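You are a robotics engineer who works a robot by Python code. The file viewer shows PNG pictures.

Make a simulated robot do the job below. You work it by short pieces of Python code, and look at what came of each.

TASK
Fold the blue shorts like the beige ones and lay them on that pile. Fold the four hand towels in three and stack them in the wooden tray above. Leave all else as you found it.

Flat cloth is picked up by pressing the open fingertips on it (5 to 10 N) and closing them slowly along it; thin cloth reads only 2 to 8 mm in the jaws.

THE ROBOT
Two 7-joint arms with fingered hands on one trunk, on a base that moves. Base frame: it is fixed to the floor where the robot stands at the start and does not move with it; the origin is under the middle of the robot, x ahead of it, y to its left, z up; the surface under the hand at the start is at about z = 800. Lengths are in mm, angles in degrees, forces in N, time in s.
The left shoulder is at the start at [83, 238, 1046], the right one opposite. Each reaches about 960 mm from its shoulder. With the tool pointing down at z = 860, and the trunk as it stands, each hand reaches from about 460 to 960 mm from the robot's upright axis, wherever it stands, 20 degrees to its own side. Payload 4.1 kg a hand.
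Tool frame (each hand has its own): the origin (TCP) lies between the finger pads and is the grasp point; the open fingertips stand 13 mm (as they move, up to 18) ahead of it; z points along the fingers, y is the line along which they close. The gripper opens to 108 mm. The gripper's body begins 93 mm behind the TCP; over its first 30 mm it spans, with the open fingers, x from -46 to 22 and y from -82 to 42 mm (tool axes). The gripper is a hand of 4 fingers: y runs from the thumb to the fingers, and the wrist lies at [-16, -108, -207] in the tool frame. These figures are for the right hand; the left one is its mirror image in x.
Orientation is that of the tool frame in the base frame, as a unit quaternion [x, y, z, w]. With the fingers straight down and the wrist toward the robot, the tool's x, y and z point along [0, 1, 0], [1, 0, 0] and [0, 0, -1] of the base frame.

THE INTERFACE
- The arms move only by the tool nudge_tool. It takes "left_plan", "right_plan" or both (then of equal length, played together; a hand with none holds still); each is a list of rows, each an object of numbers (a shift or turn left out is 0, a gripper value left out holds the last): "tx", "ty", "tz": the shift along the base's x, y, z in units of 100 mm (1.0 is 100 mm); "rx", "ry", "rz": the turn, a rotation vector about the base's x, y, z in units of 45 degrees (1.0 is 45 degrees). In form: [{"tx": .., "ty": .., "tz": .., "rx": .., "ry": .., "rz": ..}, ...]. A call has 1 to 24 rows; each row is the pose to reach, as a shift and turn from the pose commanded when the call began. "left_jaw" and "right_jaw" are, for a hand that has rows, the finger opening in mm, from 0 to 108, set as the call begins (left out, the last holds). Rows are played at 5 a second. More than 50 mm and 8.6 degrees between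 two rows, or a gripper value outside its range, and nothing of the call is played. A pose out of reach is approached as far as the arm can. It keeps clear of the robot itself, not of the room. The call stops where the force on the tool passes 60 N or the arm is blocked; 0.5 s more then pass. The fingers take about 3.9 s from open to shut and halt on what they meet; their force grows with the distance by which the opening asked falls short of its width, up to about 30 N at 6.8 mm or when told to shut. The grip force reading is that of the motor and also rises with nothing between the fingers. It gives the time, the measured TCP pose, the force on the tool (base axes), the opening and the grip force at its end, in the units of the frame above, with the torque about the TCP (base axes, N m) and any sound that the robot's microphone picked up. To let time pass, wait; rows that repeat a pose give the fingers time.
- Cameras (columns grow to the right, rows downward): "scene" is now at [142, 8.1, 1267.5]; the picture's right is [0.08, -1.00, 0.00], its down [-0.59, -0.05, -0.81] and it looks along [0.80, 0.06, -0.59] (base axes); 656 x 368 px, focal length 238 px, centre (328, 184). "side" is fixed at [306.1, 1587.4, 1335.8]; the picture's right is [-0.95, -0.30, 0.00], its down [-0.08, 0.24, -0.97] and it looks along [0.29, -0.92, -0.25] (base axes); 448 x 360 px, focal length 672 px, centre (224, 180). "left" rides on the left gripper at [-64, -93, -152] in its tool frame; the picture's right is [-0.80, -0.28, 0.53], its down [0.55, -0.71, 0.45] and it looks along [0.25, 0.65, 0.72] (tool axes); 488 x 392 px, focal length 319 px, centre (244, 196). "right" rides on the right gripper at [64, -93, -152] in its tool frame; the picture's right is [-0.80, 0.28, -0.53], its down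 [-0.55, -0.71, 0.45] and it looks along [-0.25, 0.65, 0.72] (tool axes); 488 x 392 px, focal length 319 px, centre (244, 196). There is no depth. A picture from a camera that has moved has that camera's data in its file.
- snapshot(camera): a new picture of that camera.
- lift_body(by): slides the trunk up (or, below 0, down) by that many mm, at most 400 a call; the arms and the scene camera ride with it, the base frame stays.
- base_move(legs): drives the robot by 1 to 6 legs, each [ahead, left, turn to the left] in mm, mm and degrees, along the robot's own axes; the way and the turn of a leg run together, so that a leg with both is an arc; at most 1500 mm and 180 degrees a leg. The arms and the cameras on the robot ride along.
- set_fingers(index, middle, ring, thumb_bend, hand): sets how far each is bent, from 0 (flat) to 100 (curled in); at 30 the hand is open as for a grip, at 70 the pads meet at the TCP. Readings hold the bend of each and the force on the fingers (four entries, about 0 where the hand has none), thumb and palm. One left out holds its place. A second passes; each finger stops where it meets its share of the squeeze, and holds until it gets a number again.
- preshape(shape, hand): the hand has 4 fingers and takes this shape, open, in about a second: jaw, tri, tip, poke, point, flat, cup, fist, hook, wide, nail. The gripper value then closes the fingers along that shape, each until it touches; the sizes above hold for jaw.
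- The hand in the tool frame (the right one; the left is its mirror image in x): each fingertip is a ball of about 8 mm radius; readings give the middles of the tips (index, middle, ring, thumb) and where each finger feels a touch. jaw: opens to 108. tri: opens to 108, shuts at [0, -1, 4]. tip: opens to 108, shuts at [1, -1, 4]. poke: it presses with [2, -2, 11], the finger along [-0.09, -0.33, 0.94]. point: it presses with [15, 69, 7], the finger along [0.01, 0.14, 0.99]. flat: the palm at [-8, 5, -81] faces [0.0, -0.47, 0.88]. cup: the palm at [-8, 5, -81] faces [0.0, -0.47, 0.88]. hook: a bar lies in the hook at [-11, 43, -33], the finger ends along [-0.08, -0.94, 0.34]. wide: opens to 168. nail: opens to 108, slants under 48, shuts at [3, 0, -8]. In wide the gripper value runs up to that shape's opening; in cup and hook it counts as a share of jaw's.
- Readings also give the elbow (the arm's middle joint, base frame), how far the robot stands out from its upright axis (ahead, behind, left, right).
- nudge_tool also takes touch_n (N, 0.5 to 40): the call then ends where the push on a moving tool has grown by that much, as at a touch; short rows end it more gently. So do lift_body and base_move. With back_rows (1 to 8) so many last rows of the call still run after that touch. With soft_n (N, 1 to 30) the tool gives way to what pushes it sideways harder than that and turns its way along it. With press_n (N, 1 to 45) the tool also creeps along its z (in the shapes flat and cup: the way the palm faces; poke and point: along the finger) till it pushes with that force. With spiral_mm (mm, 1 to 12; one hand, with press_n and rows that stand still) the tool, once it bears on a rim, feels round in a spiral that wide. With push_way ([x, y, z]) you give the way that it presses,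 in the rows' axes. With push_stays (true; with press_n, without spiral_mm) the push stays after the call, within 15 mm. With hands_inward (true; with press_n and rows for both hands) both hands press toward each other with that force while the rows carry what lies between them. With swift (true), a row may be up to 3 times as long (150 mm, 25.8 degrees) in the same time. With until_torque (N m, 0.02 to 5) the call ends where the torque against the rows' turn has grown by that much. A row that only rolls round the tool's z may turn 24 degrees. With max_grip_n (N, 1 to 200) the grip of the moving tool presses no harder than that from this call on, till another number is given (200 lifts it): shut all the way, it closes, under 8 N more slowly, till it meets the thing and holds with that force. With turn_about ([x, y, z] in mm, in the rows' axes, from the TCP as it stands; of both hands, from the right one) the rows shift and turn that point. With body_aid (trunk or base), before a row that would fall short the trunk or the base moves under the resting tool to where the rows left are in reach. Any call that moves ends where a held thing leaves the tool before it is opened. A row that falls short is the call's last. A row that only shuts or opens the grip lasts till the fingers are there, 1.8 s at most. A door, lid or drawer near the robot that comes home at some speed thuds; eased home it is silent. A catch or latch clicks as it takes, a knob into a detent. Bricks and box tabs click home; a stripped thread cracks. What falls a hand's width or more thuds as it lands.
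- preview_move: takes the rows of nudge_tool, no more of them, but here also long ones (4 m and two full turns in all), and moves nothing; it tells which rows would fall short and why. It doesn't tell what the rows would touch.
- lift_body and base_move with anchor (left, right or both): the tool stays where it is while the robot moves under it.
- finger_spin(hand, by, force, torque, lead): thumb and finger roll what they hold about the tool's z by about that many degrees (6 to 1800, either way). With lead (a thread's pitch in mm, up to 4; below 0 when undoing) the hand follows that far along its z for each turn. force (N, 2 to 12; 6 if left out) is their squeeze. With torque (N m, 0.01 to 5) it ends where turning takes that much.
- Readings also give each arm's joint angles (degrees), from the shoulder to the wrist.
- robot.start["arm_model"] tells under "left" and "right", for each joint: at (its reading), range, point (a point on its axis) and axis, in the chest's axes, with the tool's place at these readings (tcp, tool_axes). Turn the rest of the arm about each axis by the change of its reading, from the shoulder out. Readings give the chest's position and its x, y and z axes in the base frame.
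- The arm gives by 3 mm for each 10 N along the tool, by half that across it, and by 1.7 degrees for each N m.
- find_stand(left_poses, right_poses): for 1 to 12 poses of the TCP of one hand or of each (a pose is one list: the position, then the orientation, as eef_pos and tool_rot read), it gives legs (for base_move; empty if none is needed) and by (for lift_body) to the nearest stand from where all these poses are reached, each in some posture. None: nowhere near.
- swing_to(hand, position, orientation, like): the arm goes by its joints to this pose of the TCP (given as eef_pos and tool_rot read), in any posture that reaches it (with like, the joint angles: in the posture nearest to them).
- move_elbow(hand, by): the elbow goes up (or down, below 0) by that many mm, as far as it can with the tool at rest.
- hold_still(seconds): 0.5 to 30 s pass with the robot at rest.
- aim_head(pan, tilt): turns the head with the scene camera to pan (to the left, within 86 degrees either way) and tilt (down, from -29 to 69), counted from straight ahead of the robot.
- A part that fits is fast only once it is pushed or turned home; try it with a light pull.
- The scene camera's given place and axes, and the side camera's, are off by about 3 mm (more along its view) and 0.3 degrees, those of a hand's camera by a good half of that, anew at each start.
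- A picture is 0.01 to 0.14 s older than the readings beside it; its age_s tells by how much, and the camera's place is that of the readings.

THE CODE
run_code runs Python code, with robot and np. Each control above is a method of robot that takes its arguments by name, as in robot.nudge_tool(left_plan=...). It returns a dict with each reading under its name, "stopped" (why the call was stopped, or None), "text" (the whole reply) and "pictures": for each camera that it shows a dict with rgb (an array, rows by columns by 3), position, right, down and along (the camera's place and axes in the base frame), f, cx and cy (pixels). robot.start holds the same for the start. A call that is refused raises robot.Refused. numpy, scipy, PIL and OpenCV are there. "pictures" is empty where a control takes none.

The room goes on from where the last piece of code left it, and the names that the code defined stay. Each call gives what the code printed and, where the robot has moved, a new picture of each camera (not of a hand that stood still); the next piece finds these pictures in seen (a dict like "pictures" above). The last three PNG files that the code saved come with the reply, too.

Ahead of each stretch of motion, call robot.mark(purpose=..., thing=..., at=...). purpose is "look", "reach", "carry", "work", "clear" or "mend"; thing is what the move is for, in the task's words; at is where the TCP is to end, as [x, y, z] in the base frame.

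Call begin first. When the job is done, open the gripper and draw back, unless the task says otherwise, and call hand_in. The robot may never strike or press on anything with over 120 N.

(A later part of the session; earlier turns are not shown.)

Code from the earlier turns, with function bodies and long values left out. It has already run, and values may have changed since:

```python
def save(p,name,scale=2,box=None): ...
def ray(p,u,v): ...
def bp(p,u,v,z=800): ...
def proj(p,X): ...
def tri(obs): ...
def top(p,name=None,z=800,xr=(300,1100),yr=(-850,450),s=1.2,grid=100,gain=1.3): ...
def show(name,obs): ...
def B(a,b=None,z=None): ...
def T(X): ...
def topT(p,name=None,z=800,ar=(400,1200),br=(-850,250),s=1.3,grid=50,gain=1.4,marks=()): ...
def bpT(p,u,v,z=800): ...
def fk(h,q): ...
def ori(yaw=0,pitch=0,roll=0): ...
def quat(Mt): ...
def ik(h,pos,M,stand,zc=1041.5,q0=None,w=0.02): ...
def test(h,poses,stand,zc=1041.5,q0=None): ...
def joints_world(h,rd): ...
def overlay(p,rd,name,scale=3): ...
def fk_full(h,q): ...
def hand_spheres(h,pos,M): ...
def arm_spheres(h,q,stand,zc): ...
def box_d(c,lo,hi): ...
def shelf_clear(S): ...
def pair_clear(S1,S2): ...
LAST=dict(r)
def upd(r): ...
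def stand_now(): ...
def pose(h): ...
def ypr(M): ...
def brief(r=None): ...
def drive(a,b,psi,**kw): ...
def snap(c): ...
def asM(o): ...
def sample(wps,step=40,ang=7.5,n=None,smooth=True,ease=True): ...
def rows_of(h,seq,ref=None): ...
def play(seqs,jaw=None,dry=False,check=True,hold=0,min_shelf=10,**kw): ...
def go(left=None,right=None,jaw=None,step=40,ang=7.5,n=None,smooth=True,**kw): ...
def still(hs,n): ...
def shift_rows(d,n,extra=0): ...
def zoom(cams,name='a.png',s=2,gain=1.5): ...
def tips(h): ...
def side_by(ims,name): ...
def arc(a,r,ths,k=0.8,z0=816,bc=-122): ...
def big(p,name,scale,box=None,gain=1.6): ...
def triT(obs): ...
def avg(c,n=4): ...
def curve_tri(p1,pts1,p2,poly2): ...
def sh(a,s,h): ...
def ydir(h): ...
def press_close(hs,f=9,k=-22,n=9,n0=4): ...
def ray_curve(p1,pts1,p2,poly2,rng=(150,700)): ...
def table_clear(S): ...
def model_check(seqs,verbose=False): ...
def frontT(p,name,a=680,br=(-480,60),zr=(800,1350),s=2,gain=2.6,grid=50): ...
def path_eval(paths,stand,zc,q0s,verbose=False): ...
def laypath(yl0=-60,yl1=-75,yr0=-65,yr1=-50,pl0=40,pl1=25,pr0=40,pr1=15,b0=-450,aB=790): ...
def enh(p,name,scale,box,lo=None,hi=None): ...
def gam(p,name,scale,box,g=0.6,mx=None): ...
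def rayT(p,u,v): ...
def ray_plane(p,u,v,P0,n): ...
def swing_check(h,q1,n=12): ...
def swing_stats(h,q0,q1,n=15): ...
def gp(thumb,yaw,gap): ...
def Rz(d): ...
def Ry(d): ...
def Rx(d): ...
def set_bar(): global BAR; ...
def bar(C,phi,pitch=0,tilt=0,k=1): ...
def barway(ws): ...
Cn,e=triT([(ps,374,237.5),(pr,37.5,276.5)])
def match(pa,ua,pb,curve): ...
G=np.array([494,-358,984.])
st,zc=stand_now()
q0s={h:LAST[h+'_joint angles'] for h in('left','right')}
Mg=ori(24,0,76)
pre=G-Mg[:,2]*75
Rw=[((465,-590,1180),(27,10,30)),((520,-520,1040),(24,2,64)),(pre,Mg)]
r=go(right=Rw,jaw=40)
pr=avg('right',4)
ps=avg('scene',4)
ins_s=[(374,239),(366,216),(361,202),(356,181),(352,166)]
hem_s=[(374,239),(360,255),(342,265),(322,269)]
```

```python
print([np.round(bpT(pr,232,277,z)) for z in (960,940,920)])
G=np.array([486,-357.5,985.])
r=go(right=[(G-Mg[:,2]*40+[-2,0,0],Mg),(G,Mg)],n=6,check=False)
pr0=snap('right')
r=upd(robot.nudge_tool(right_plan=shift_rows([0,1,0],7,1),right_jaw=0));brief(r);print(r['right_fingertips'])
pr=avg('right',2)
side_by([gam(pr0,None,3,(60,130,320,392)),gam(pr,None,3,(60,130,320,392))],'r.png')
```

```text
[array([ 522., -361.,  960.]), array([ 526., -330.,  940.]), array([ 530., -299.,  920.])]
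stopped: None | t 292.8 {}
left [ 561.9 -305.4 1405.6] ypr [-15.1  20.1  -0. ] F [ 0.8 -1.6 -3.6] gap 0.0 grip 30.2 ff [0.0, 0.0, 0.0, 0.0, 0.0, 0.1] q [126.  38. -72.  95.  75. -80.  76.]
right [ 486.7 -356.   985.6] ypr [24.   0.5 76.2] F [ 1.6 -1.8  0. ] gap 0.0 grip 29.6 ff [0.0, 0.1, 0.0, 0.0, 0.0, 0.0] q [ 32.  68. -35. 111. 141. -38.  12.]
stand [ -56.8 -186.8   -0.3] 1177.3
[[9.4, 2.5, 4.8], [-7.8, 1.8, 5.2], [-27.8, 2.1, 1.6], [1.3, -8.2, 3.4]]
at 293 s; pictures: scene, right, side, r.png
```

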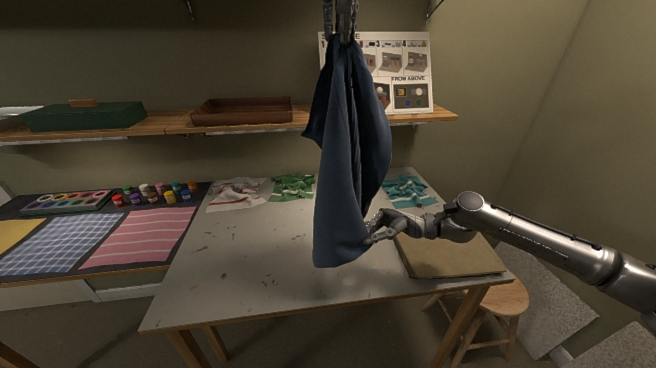

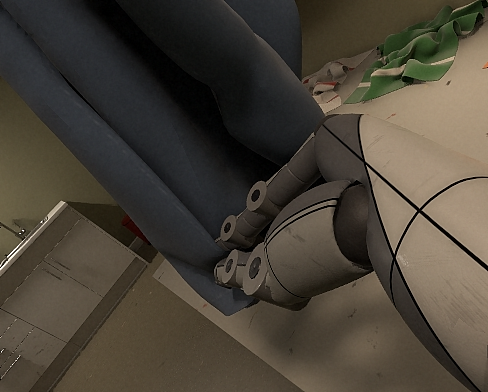

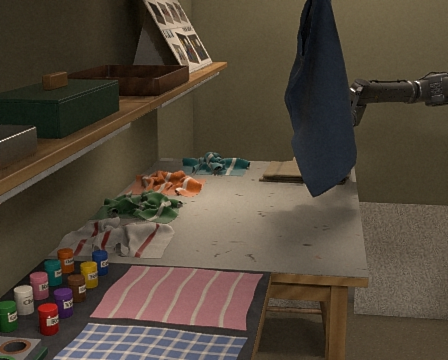

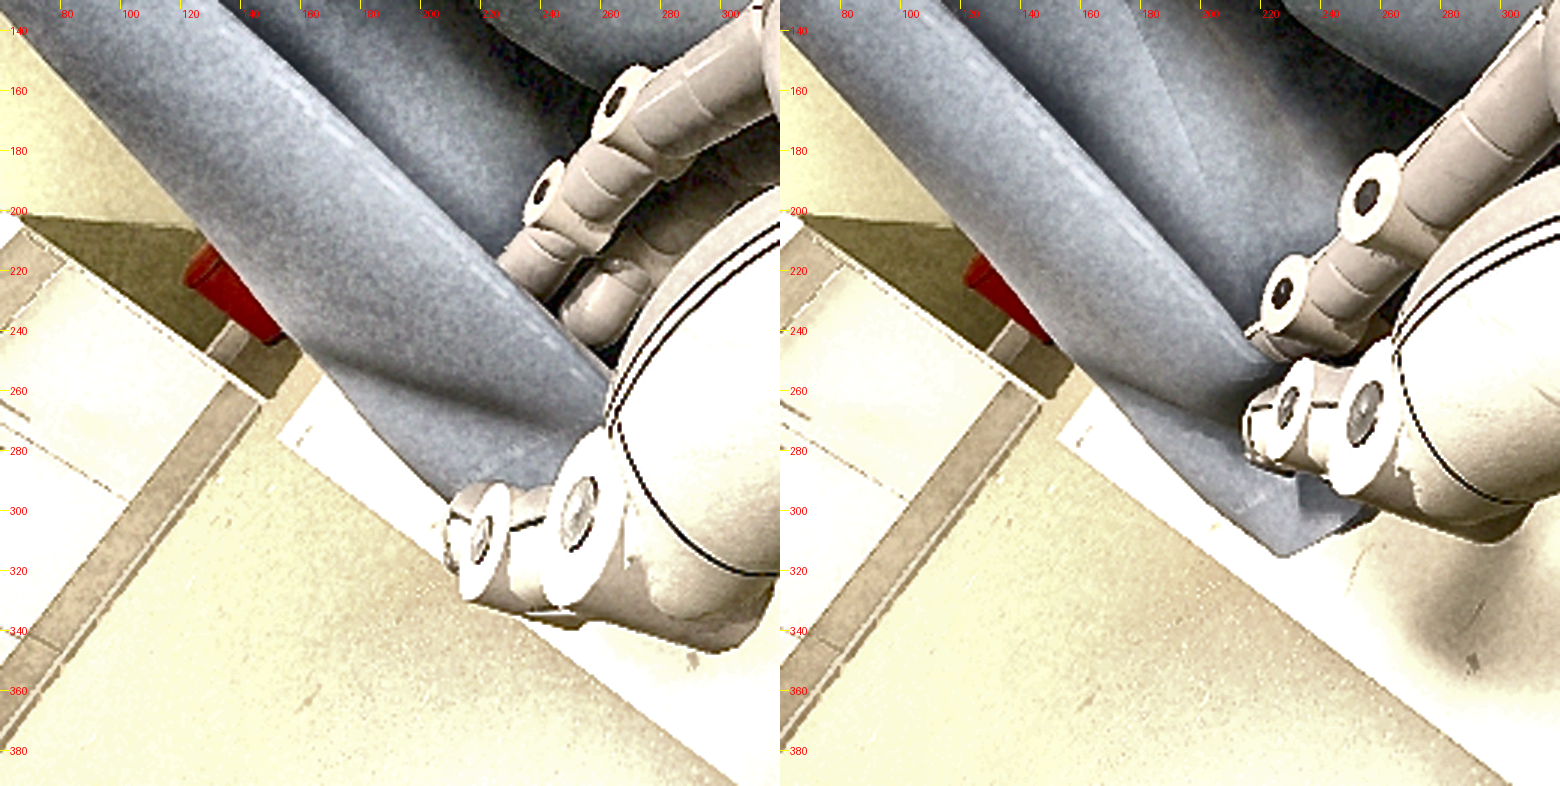

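```python
def pairpos(C,d): C=np.array(C,float);d=np.array(d,float);return C+d/2,C-d/2
ws=[((580,-290,1220),(55,236,338),(5,10,-5),(18,8,60)),((640,-235,1232),(30,378,178),(30,-5,-10),(10,15,40)),((695,-187,1225),(10,420,-45),(50,-12,-10),(4,20,22))]
Lw=[(pairpos(c,d)[0],ol) for c,d,ol,o_ in ws];Rw=[(pairpos(c,d)[1],o_) for c,d,ol,o_ in ws]
robot.mark(purpose='work',thing='blue shorts, hang from the centre line',at=B(*Rw[-1][0]).tolist())
r=go(left=Lw,right=Rw,n=20,hold=2);brief(r);print(r['left_fingertips'],r['right_fingertips'])
r=upd(robot.hold_still(seconds=1.5))
pd=snap('side');ps=avg('scene',2)
side_by([gam(ps,None,4,(170,50,440,270)),gam(pd,None,3.6,(170,20,360,260))],'s.png')
```

```text
22 rows {'shelf': 175, 'pair': 285, 'table': 189, 'err': 0} reach ok
stopped: None | t 297.8 {}
left [ 700.1   24.  1202.7] ypr [ 50.  -11.8  -9.8] F [-0.1 -2.7 -1.5] gap 0.0 grip 29.6 ff [0.0, 0.1, 0.1, 0.0, 0.0, 0.0] q [106.  55. -82.  85.  85. -91. 103.]
right [ 690.  -396.5 1246.7] ypr [ 3.8 20.  22. ] F [ 1.3  1.8 -2.1] gap 0.0 grip 30.5 ff [0.0, 0.1, 0.0, 0.1, 0.0, 0.1] q [ 88.  72. -65. 108.  64. -54.  76.]
stand [ -56.8 -186.8   -0.3] 1177.4
[[-10.9, 4.2, 6.0], [9.7, 7.8, 4.0], [27.7, 1.5, 0.5], [-1.2, -6.4, 2.8]] [[10.5, 3.1, 5.0], [-7.8, 1.8, 5.2], [-27.8, 2.1, 1.6], [1.1, -6.9, 2.7]]
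at 301 s; pictures: scene, right, left, side, s.png
```

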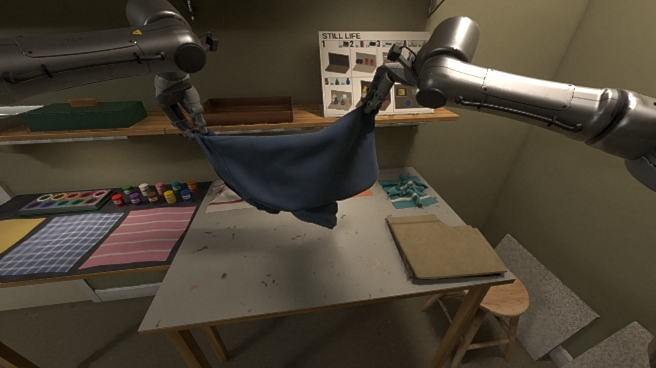

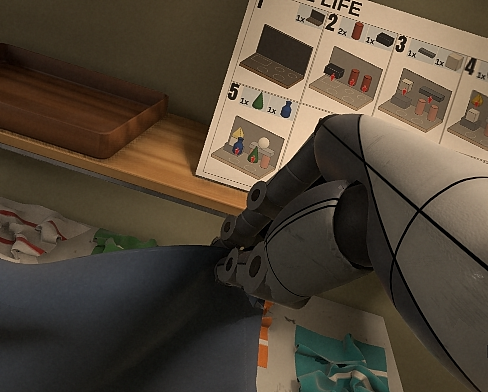

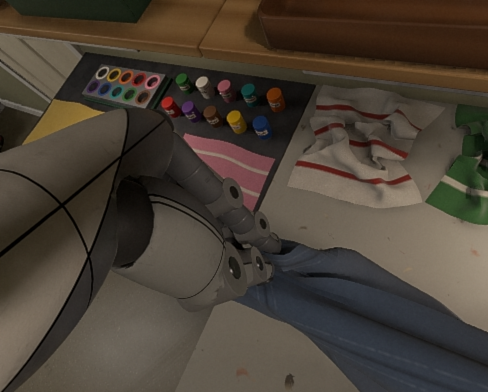

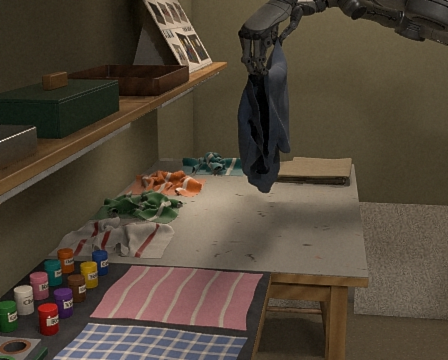

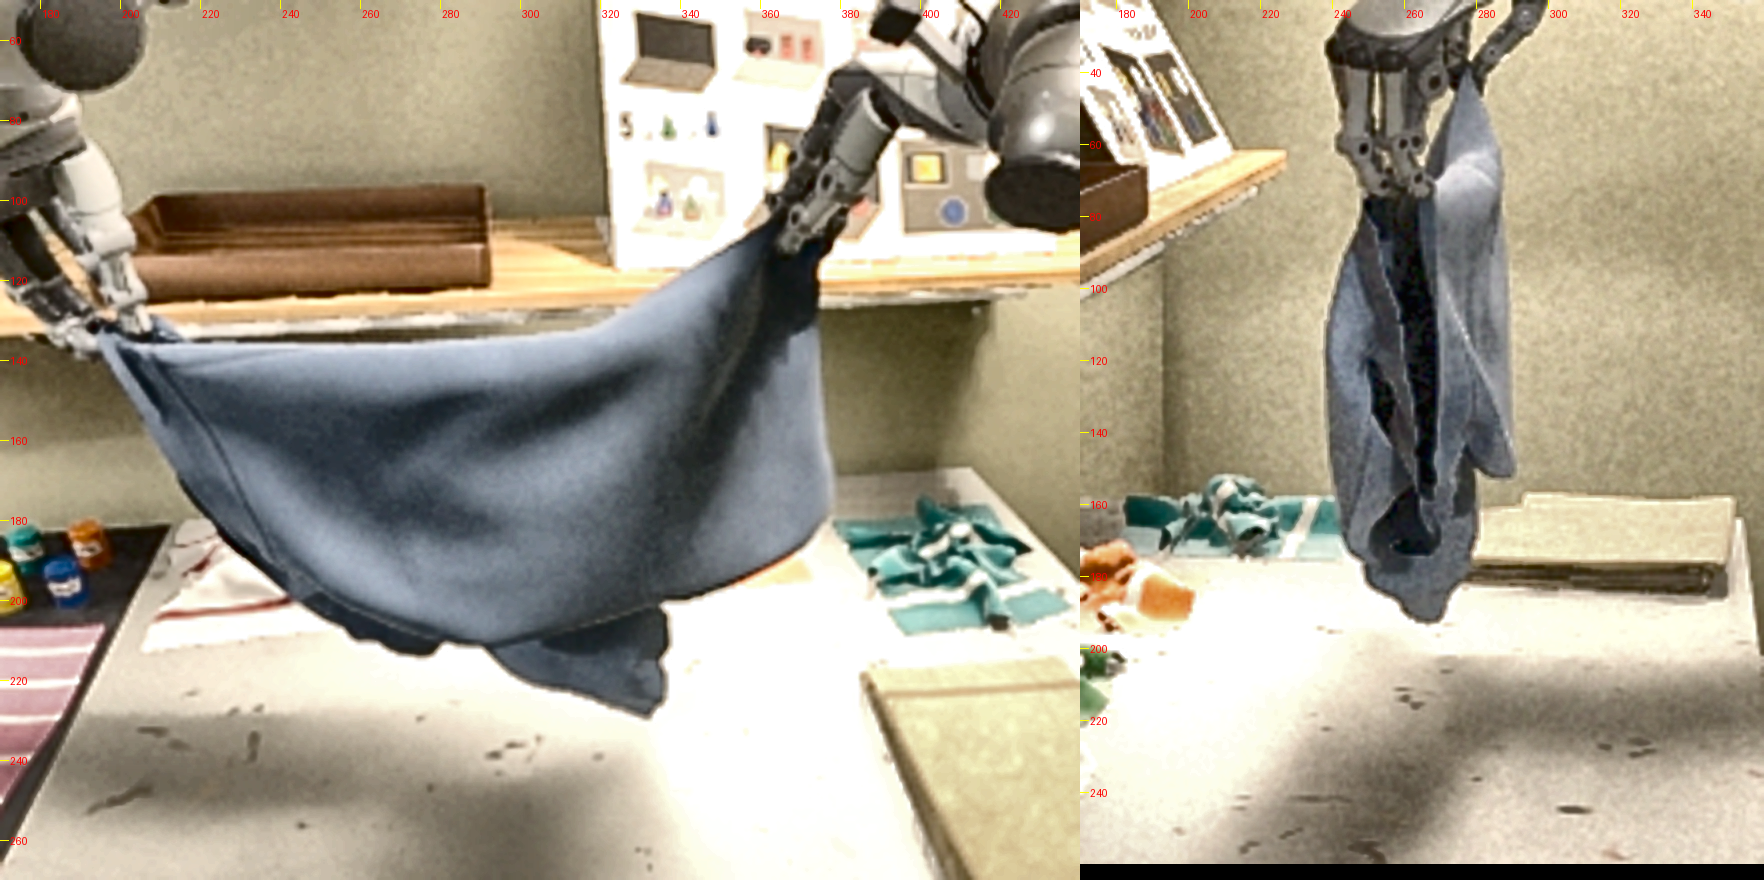

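```python
ps=avg('scene',6)
frontT(ps,'f.png',a=685,br=(-480,100),zr=(800,1320),s=2);
print(np.round(ray_plane(ps,318,132,(690,0,0),(1,0,0))))
```

```text
[ 690. -265. 1191.]
at 303 s; pictures: f.png
```

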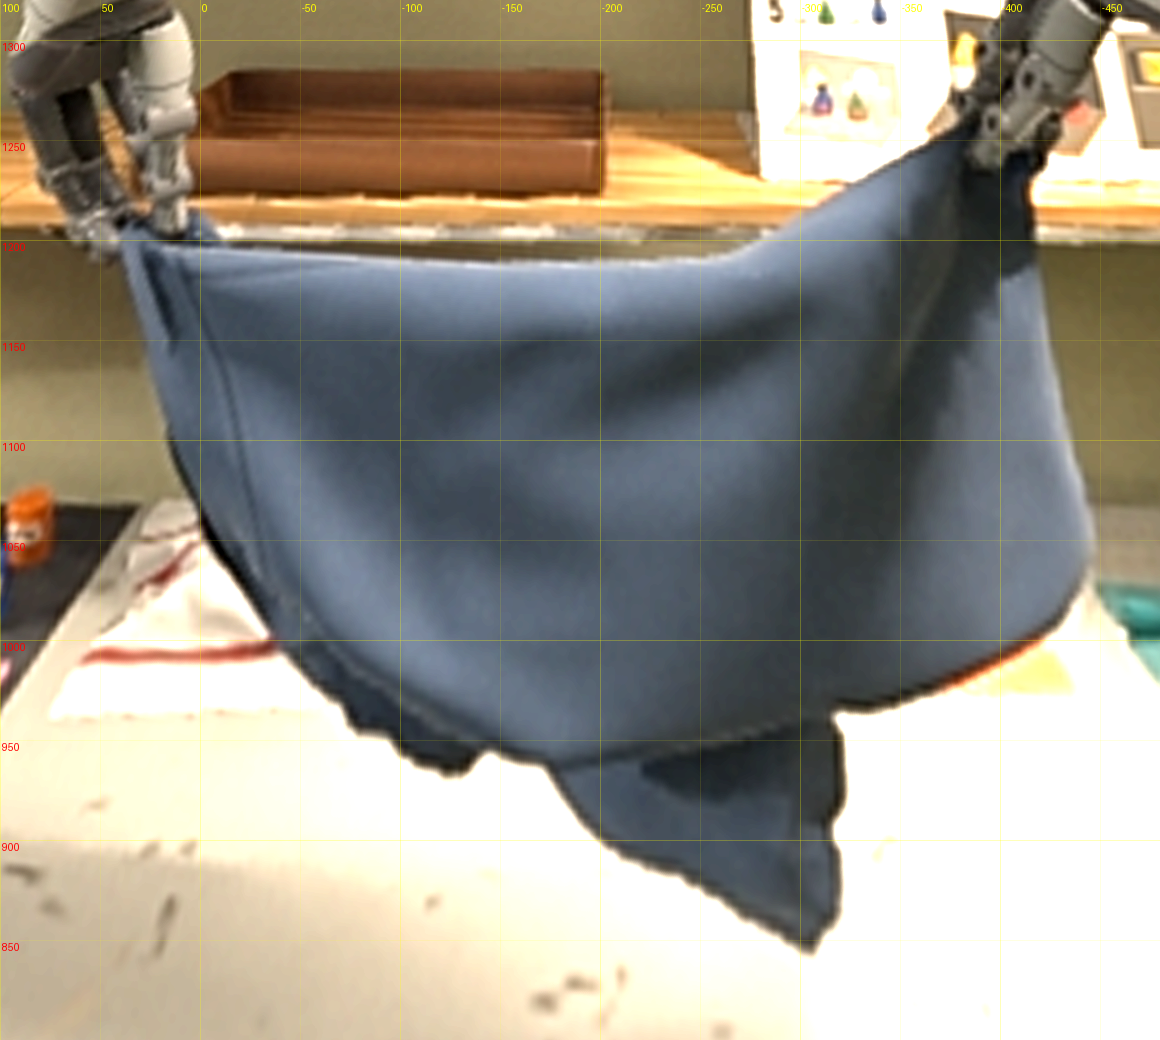

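```python
robot.mark(purpose='work',thing='blue shorts, lay flat folded leg on leg',at=B(515,-378,826).tolist())
r=go(left=[((795,54,1165),(45,-10,-10))],right=[((805,-378,1200),(4,22,22))],n=11,hold=4);brief(r);print(r['left_fingertips'],r['right_fingertips'])
print(np.linalg.norm(pose('left')[0]-pose('right')[0]))
pd=snap('side');ps=snap('scene')
side_by([gam(ps,None,4,(170,50,440,270)),gam(pd,None,3.6,(150,20,340,260))],'s.png')
```

```text
15 rows {'shelf': 72, 'pair': 284, 'table': 405, 'err': 0} reach ok
stopped: None | t 306.1 {}
left [ 795.7   54.2 1165. ] ypr [ 45.3 -10.4  -9.9] F [ 0.5 -3.5 -1.4] gap 0.0 grip 29.6 ff [0.1, 0.0, 0.0, 0.0, 0.0, 0.0] q [102.  44. -84.  58.  82. -82.  83.]
right [ 805.1 -377.3 1199.7] ypr [ 4.  21.6 21.8] F [ 0.5  2.5 -2.1] gap 0.0 grip 29.9 ff [0.0, 0.0, 0.0, 0.1, 0.0, 0.0] q [ 87.  57. -68.  85.  60. -46.  69.]
stand [ -56.8 -186.8   -0.3] 1176.9
[[-10.9, 4.2, 6.0], [9.7, 7.8, 4.0], [27.7, 1.5, 0.5], [-1.2, -6.4, 2.8]] [[10.5, 3.1, 5.0], [-7.8, 1.8, 5.2], [-27.8, 2.1, 1.6], [1.1, -6.9, 2.7]]
433.0117550367426
at 307 s; pictures: scene, right, left, side, s.png
```

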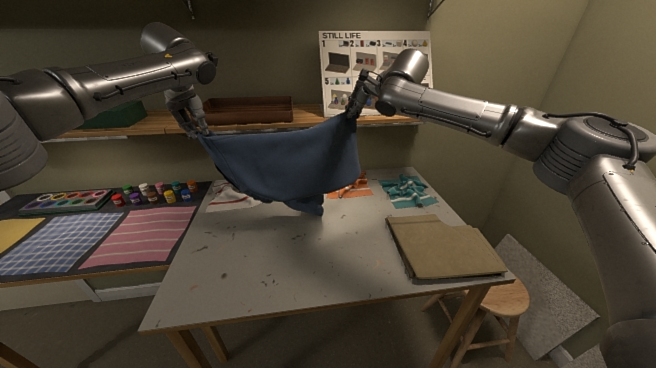

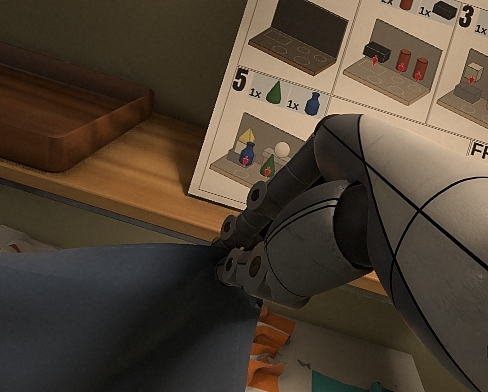

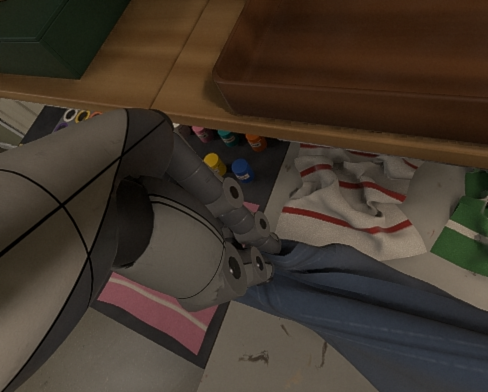

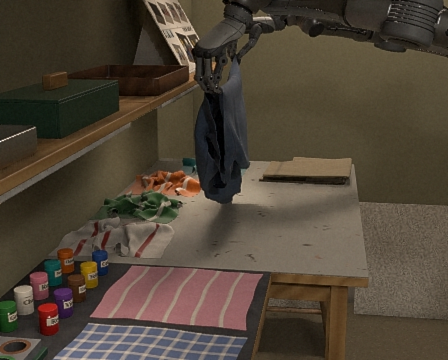

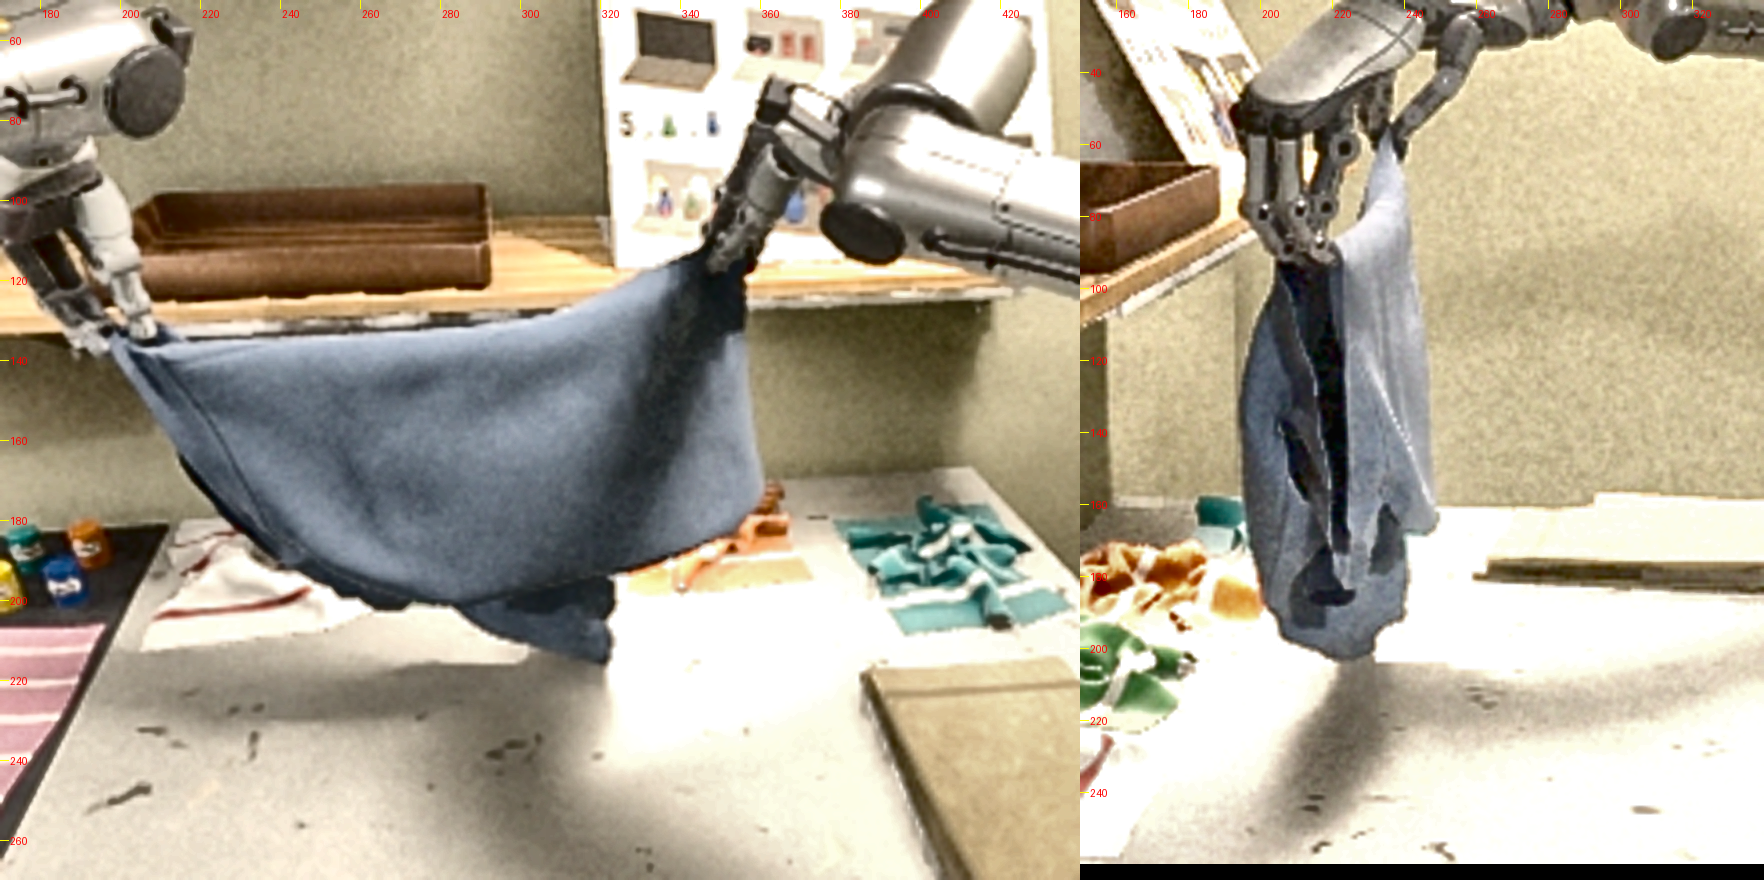

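```python
Lw=[((772,55,1080),(45,-8,-10)),((655,55,958),(42,-4,-8)),((545,56,846),(40,0,-6)),((512,56,824),(40,0,-6))]
Rw=[((778,-379,1105),(4,24,20)),((652,-380,975),(2,27,15)),((535,-380,853),(0,30,10)),((498,-380,824),(0,30,8))]
r=go(left=Lw,right=Rw,n=19);brief(r);print(r['left_fingertips'],r['right_fingertips'])
r=upd(robot.aim_head(pan=0,tilt=48))
pd=avg('side',3);ps=avg('scene',5)
topT(ps,'t.png',z=805,ar=(420,950),br=(-550,150),s=2,gain=1.8)
gam(pd,'d.png',6,(180,170,380,280));zoom(['left','right'],'h.png',1.6,2)
```

```text
19 rows {'shelf': 69, 'pair': 272, 'table': 91, 'err': 0} reach ok
stopped: None | t 313.1 {}
left [510.6  55.9 824. ] ypr [39.8  0.2 -6.3] F [ 1.2 -2.3  0.2] gap 0.0 grip 30.1 ff [0.0, 0.0, 0.0, 0.0, 0.0, 0.0] q [  70.   62. -102.  129.   30.  -84.  140.]
right [ 497.  -379.6  824.8] ypr [ 0.  30.6  8.1] F [1.7 3.1 2.2] gap 0.0 grip 29.7 ff [0.1, 0.1, 0.0, 0.0, 0.1, 0.1] q [ 30.  58. -76. 125. -29. -69. 107.]
stand [ -56.8 -186.8   -0.3] 1177.3
[[-11.3, 6.5, 4.7], [9.7, 7.8, 4.0], [27.7, 1.5, 0.5], [-1.8, -5.8, 3.0]] [[10.5, 3.1, 5.0], [-7.8, 1.8, 5.2], [-27.8, 2.1, 1.6], [1.1, -6.9, 2.7]]
at 315 s; pictures: scene, right, left, side, t.png, d.png, h.png
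```

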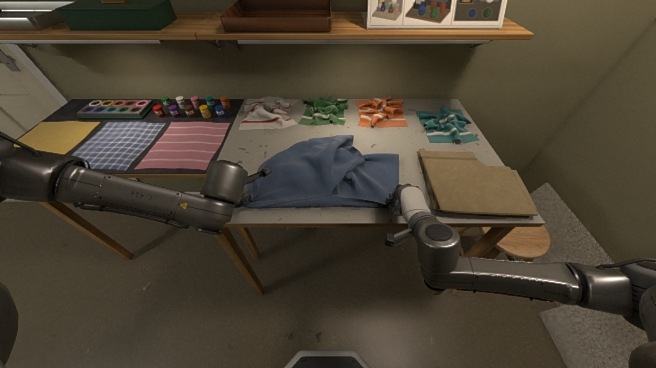

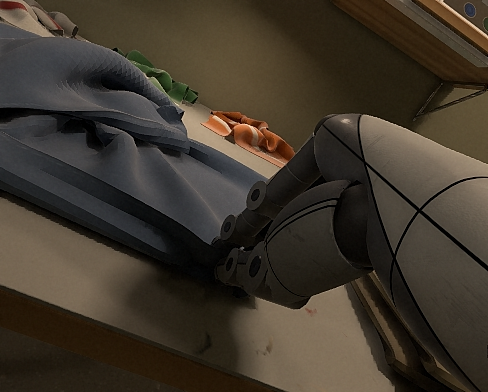

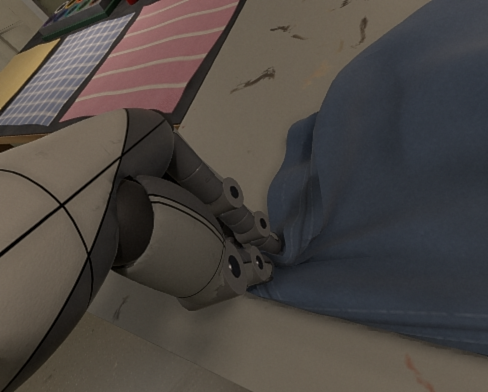

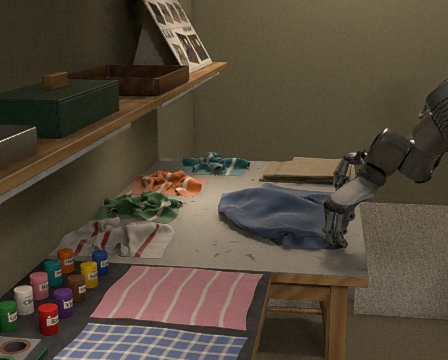

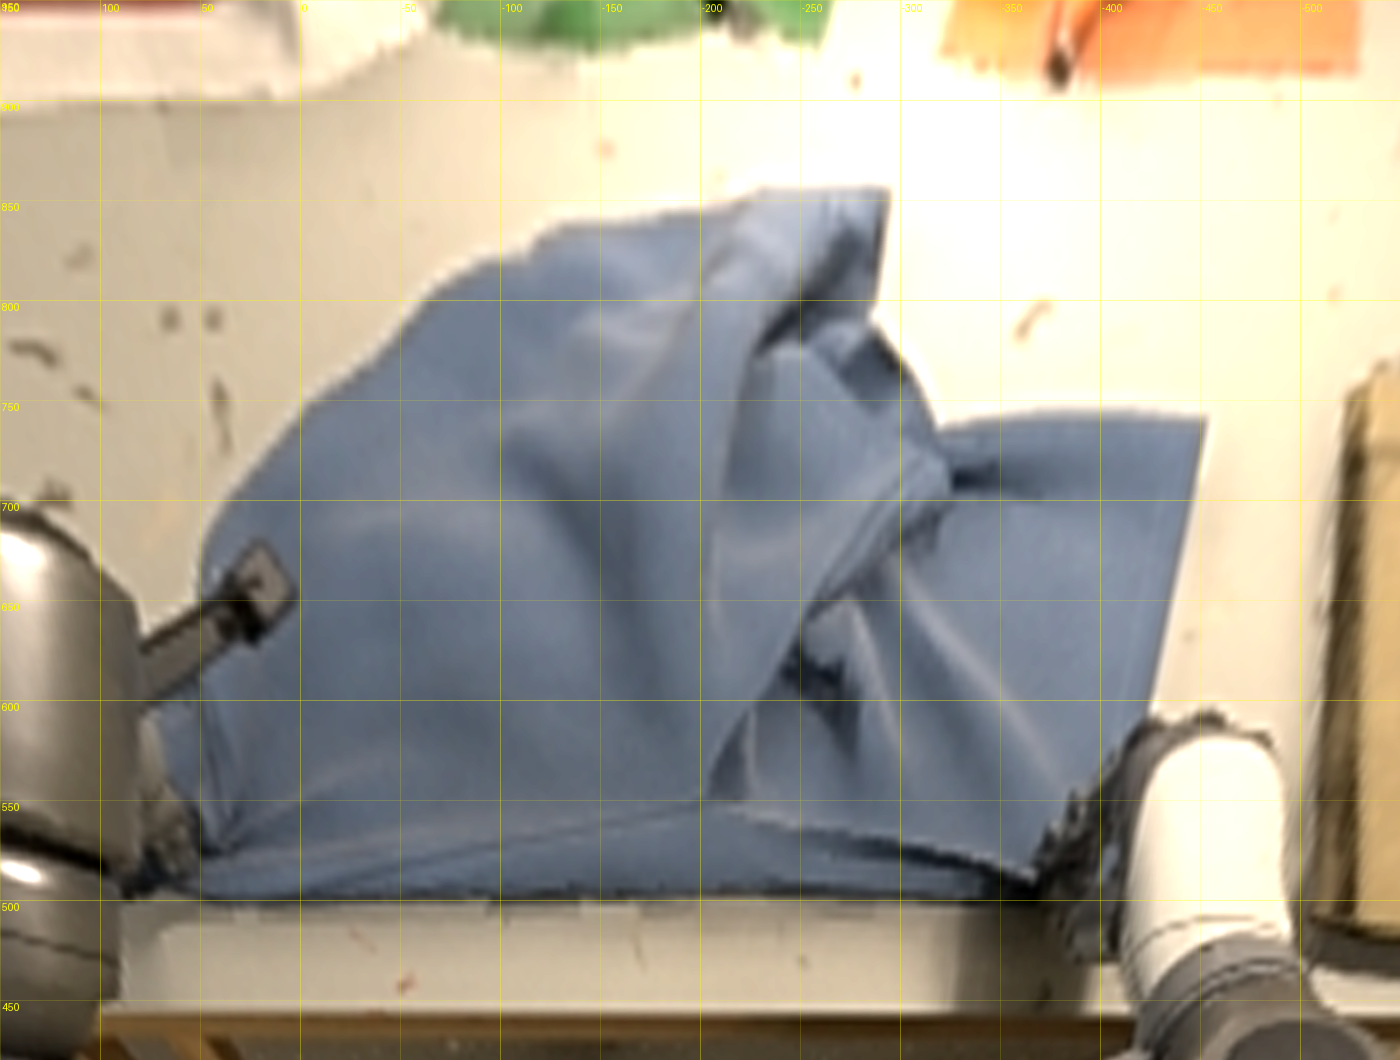

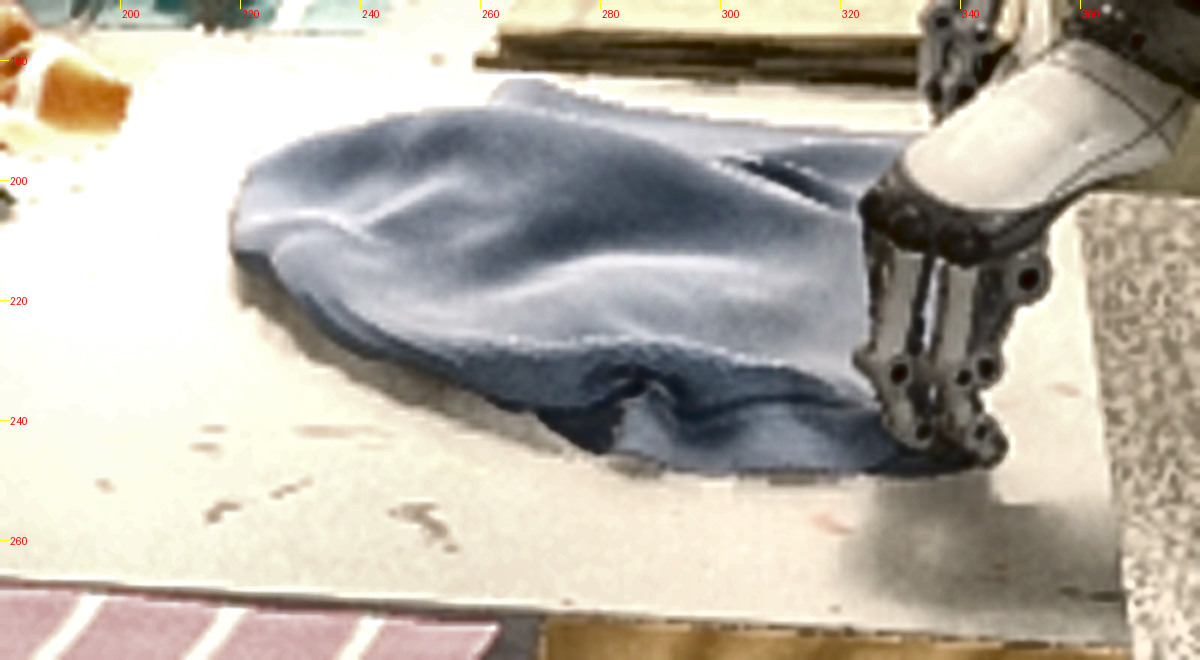

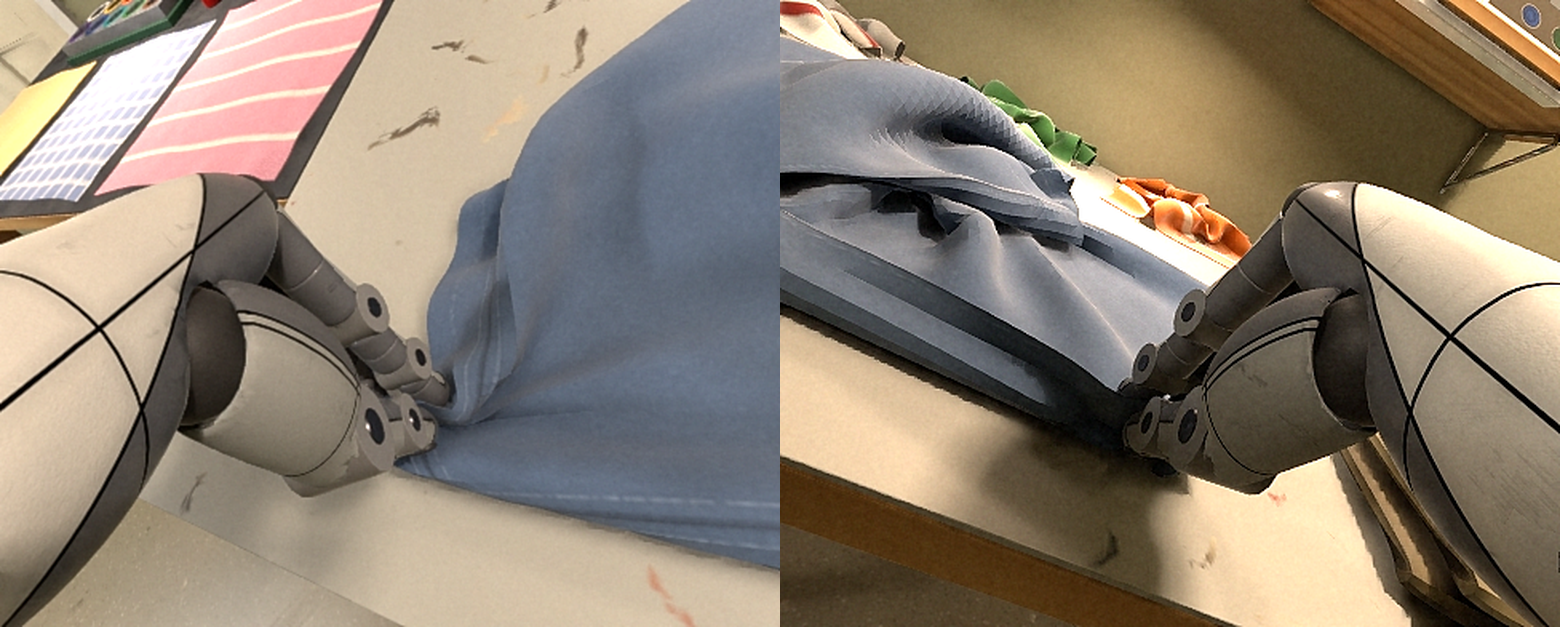

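```python
robot.mark(purpose='clear',thing='blue shorts, centre line',at=B(700,-330,980).tolist())
r=go(left=[((515,72,826),(40,0,-6))],right=[((480,-384,826),(0,28,8))],jaw=30,n=5,check=False)
r=go(left=[((515,85,880),(30,0,-4)),((600,130,960),(-35,5,0))],right=[((482,-385,880),(0,20,5)),((690,-340,990),(20,5,0))],n=11,jaw=46);brief(r)
pl=avg('left',6);pr=avg('right',6);pd=avg('side',6);ps=avg('scene',6)
topT(ps,'t.png',z=805,ar=(420,950),br=(-550,150),s=2,gain=1.8)
side_by([gam(pl,None,2.6,(200,0,488,392)),gam(pr,None,2.6,(0,60,320,392))],'h.png')
gam(pd,'d.png',8,(205,175,370,265));
```

```text
11 rows {'shelf': 157, 'pair': 299, 'table': 165, 'err': 0} reach ok
stopped: None | t 320.4 {}
left [600.2 130.2 960.3] ypr [-35.1   5.   -0.2] F [ 0.1 -2.1 -0.8] gap 42.8 grip 0.2 ff [0.1, 0.0, 0.0, 0.0, 0.0, 0.0] q [  98.   82. -117.  114.   75.  -17.   28.]
right [ 690.6 -340.4  990.3] ypr [19.7  4.8  0. ] F [-0.6  0.9  0.7] gap 46.2 grip 0.1 ff [0.0, 0.0, 0.0, 0.1, 0.1, 0.0] q [ 74.  55. -72. 103.  55. -56.  54.]
stand [ -56.8 -186.8   -0.3] 1178.1
at 320 s; pictures: scene, right, left, side, t.png, h.png, d.png
```

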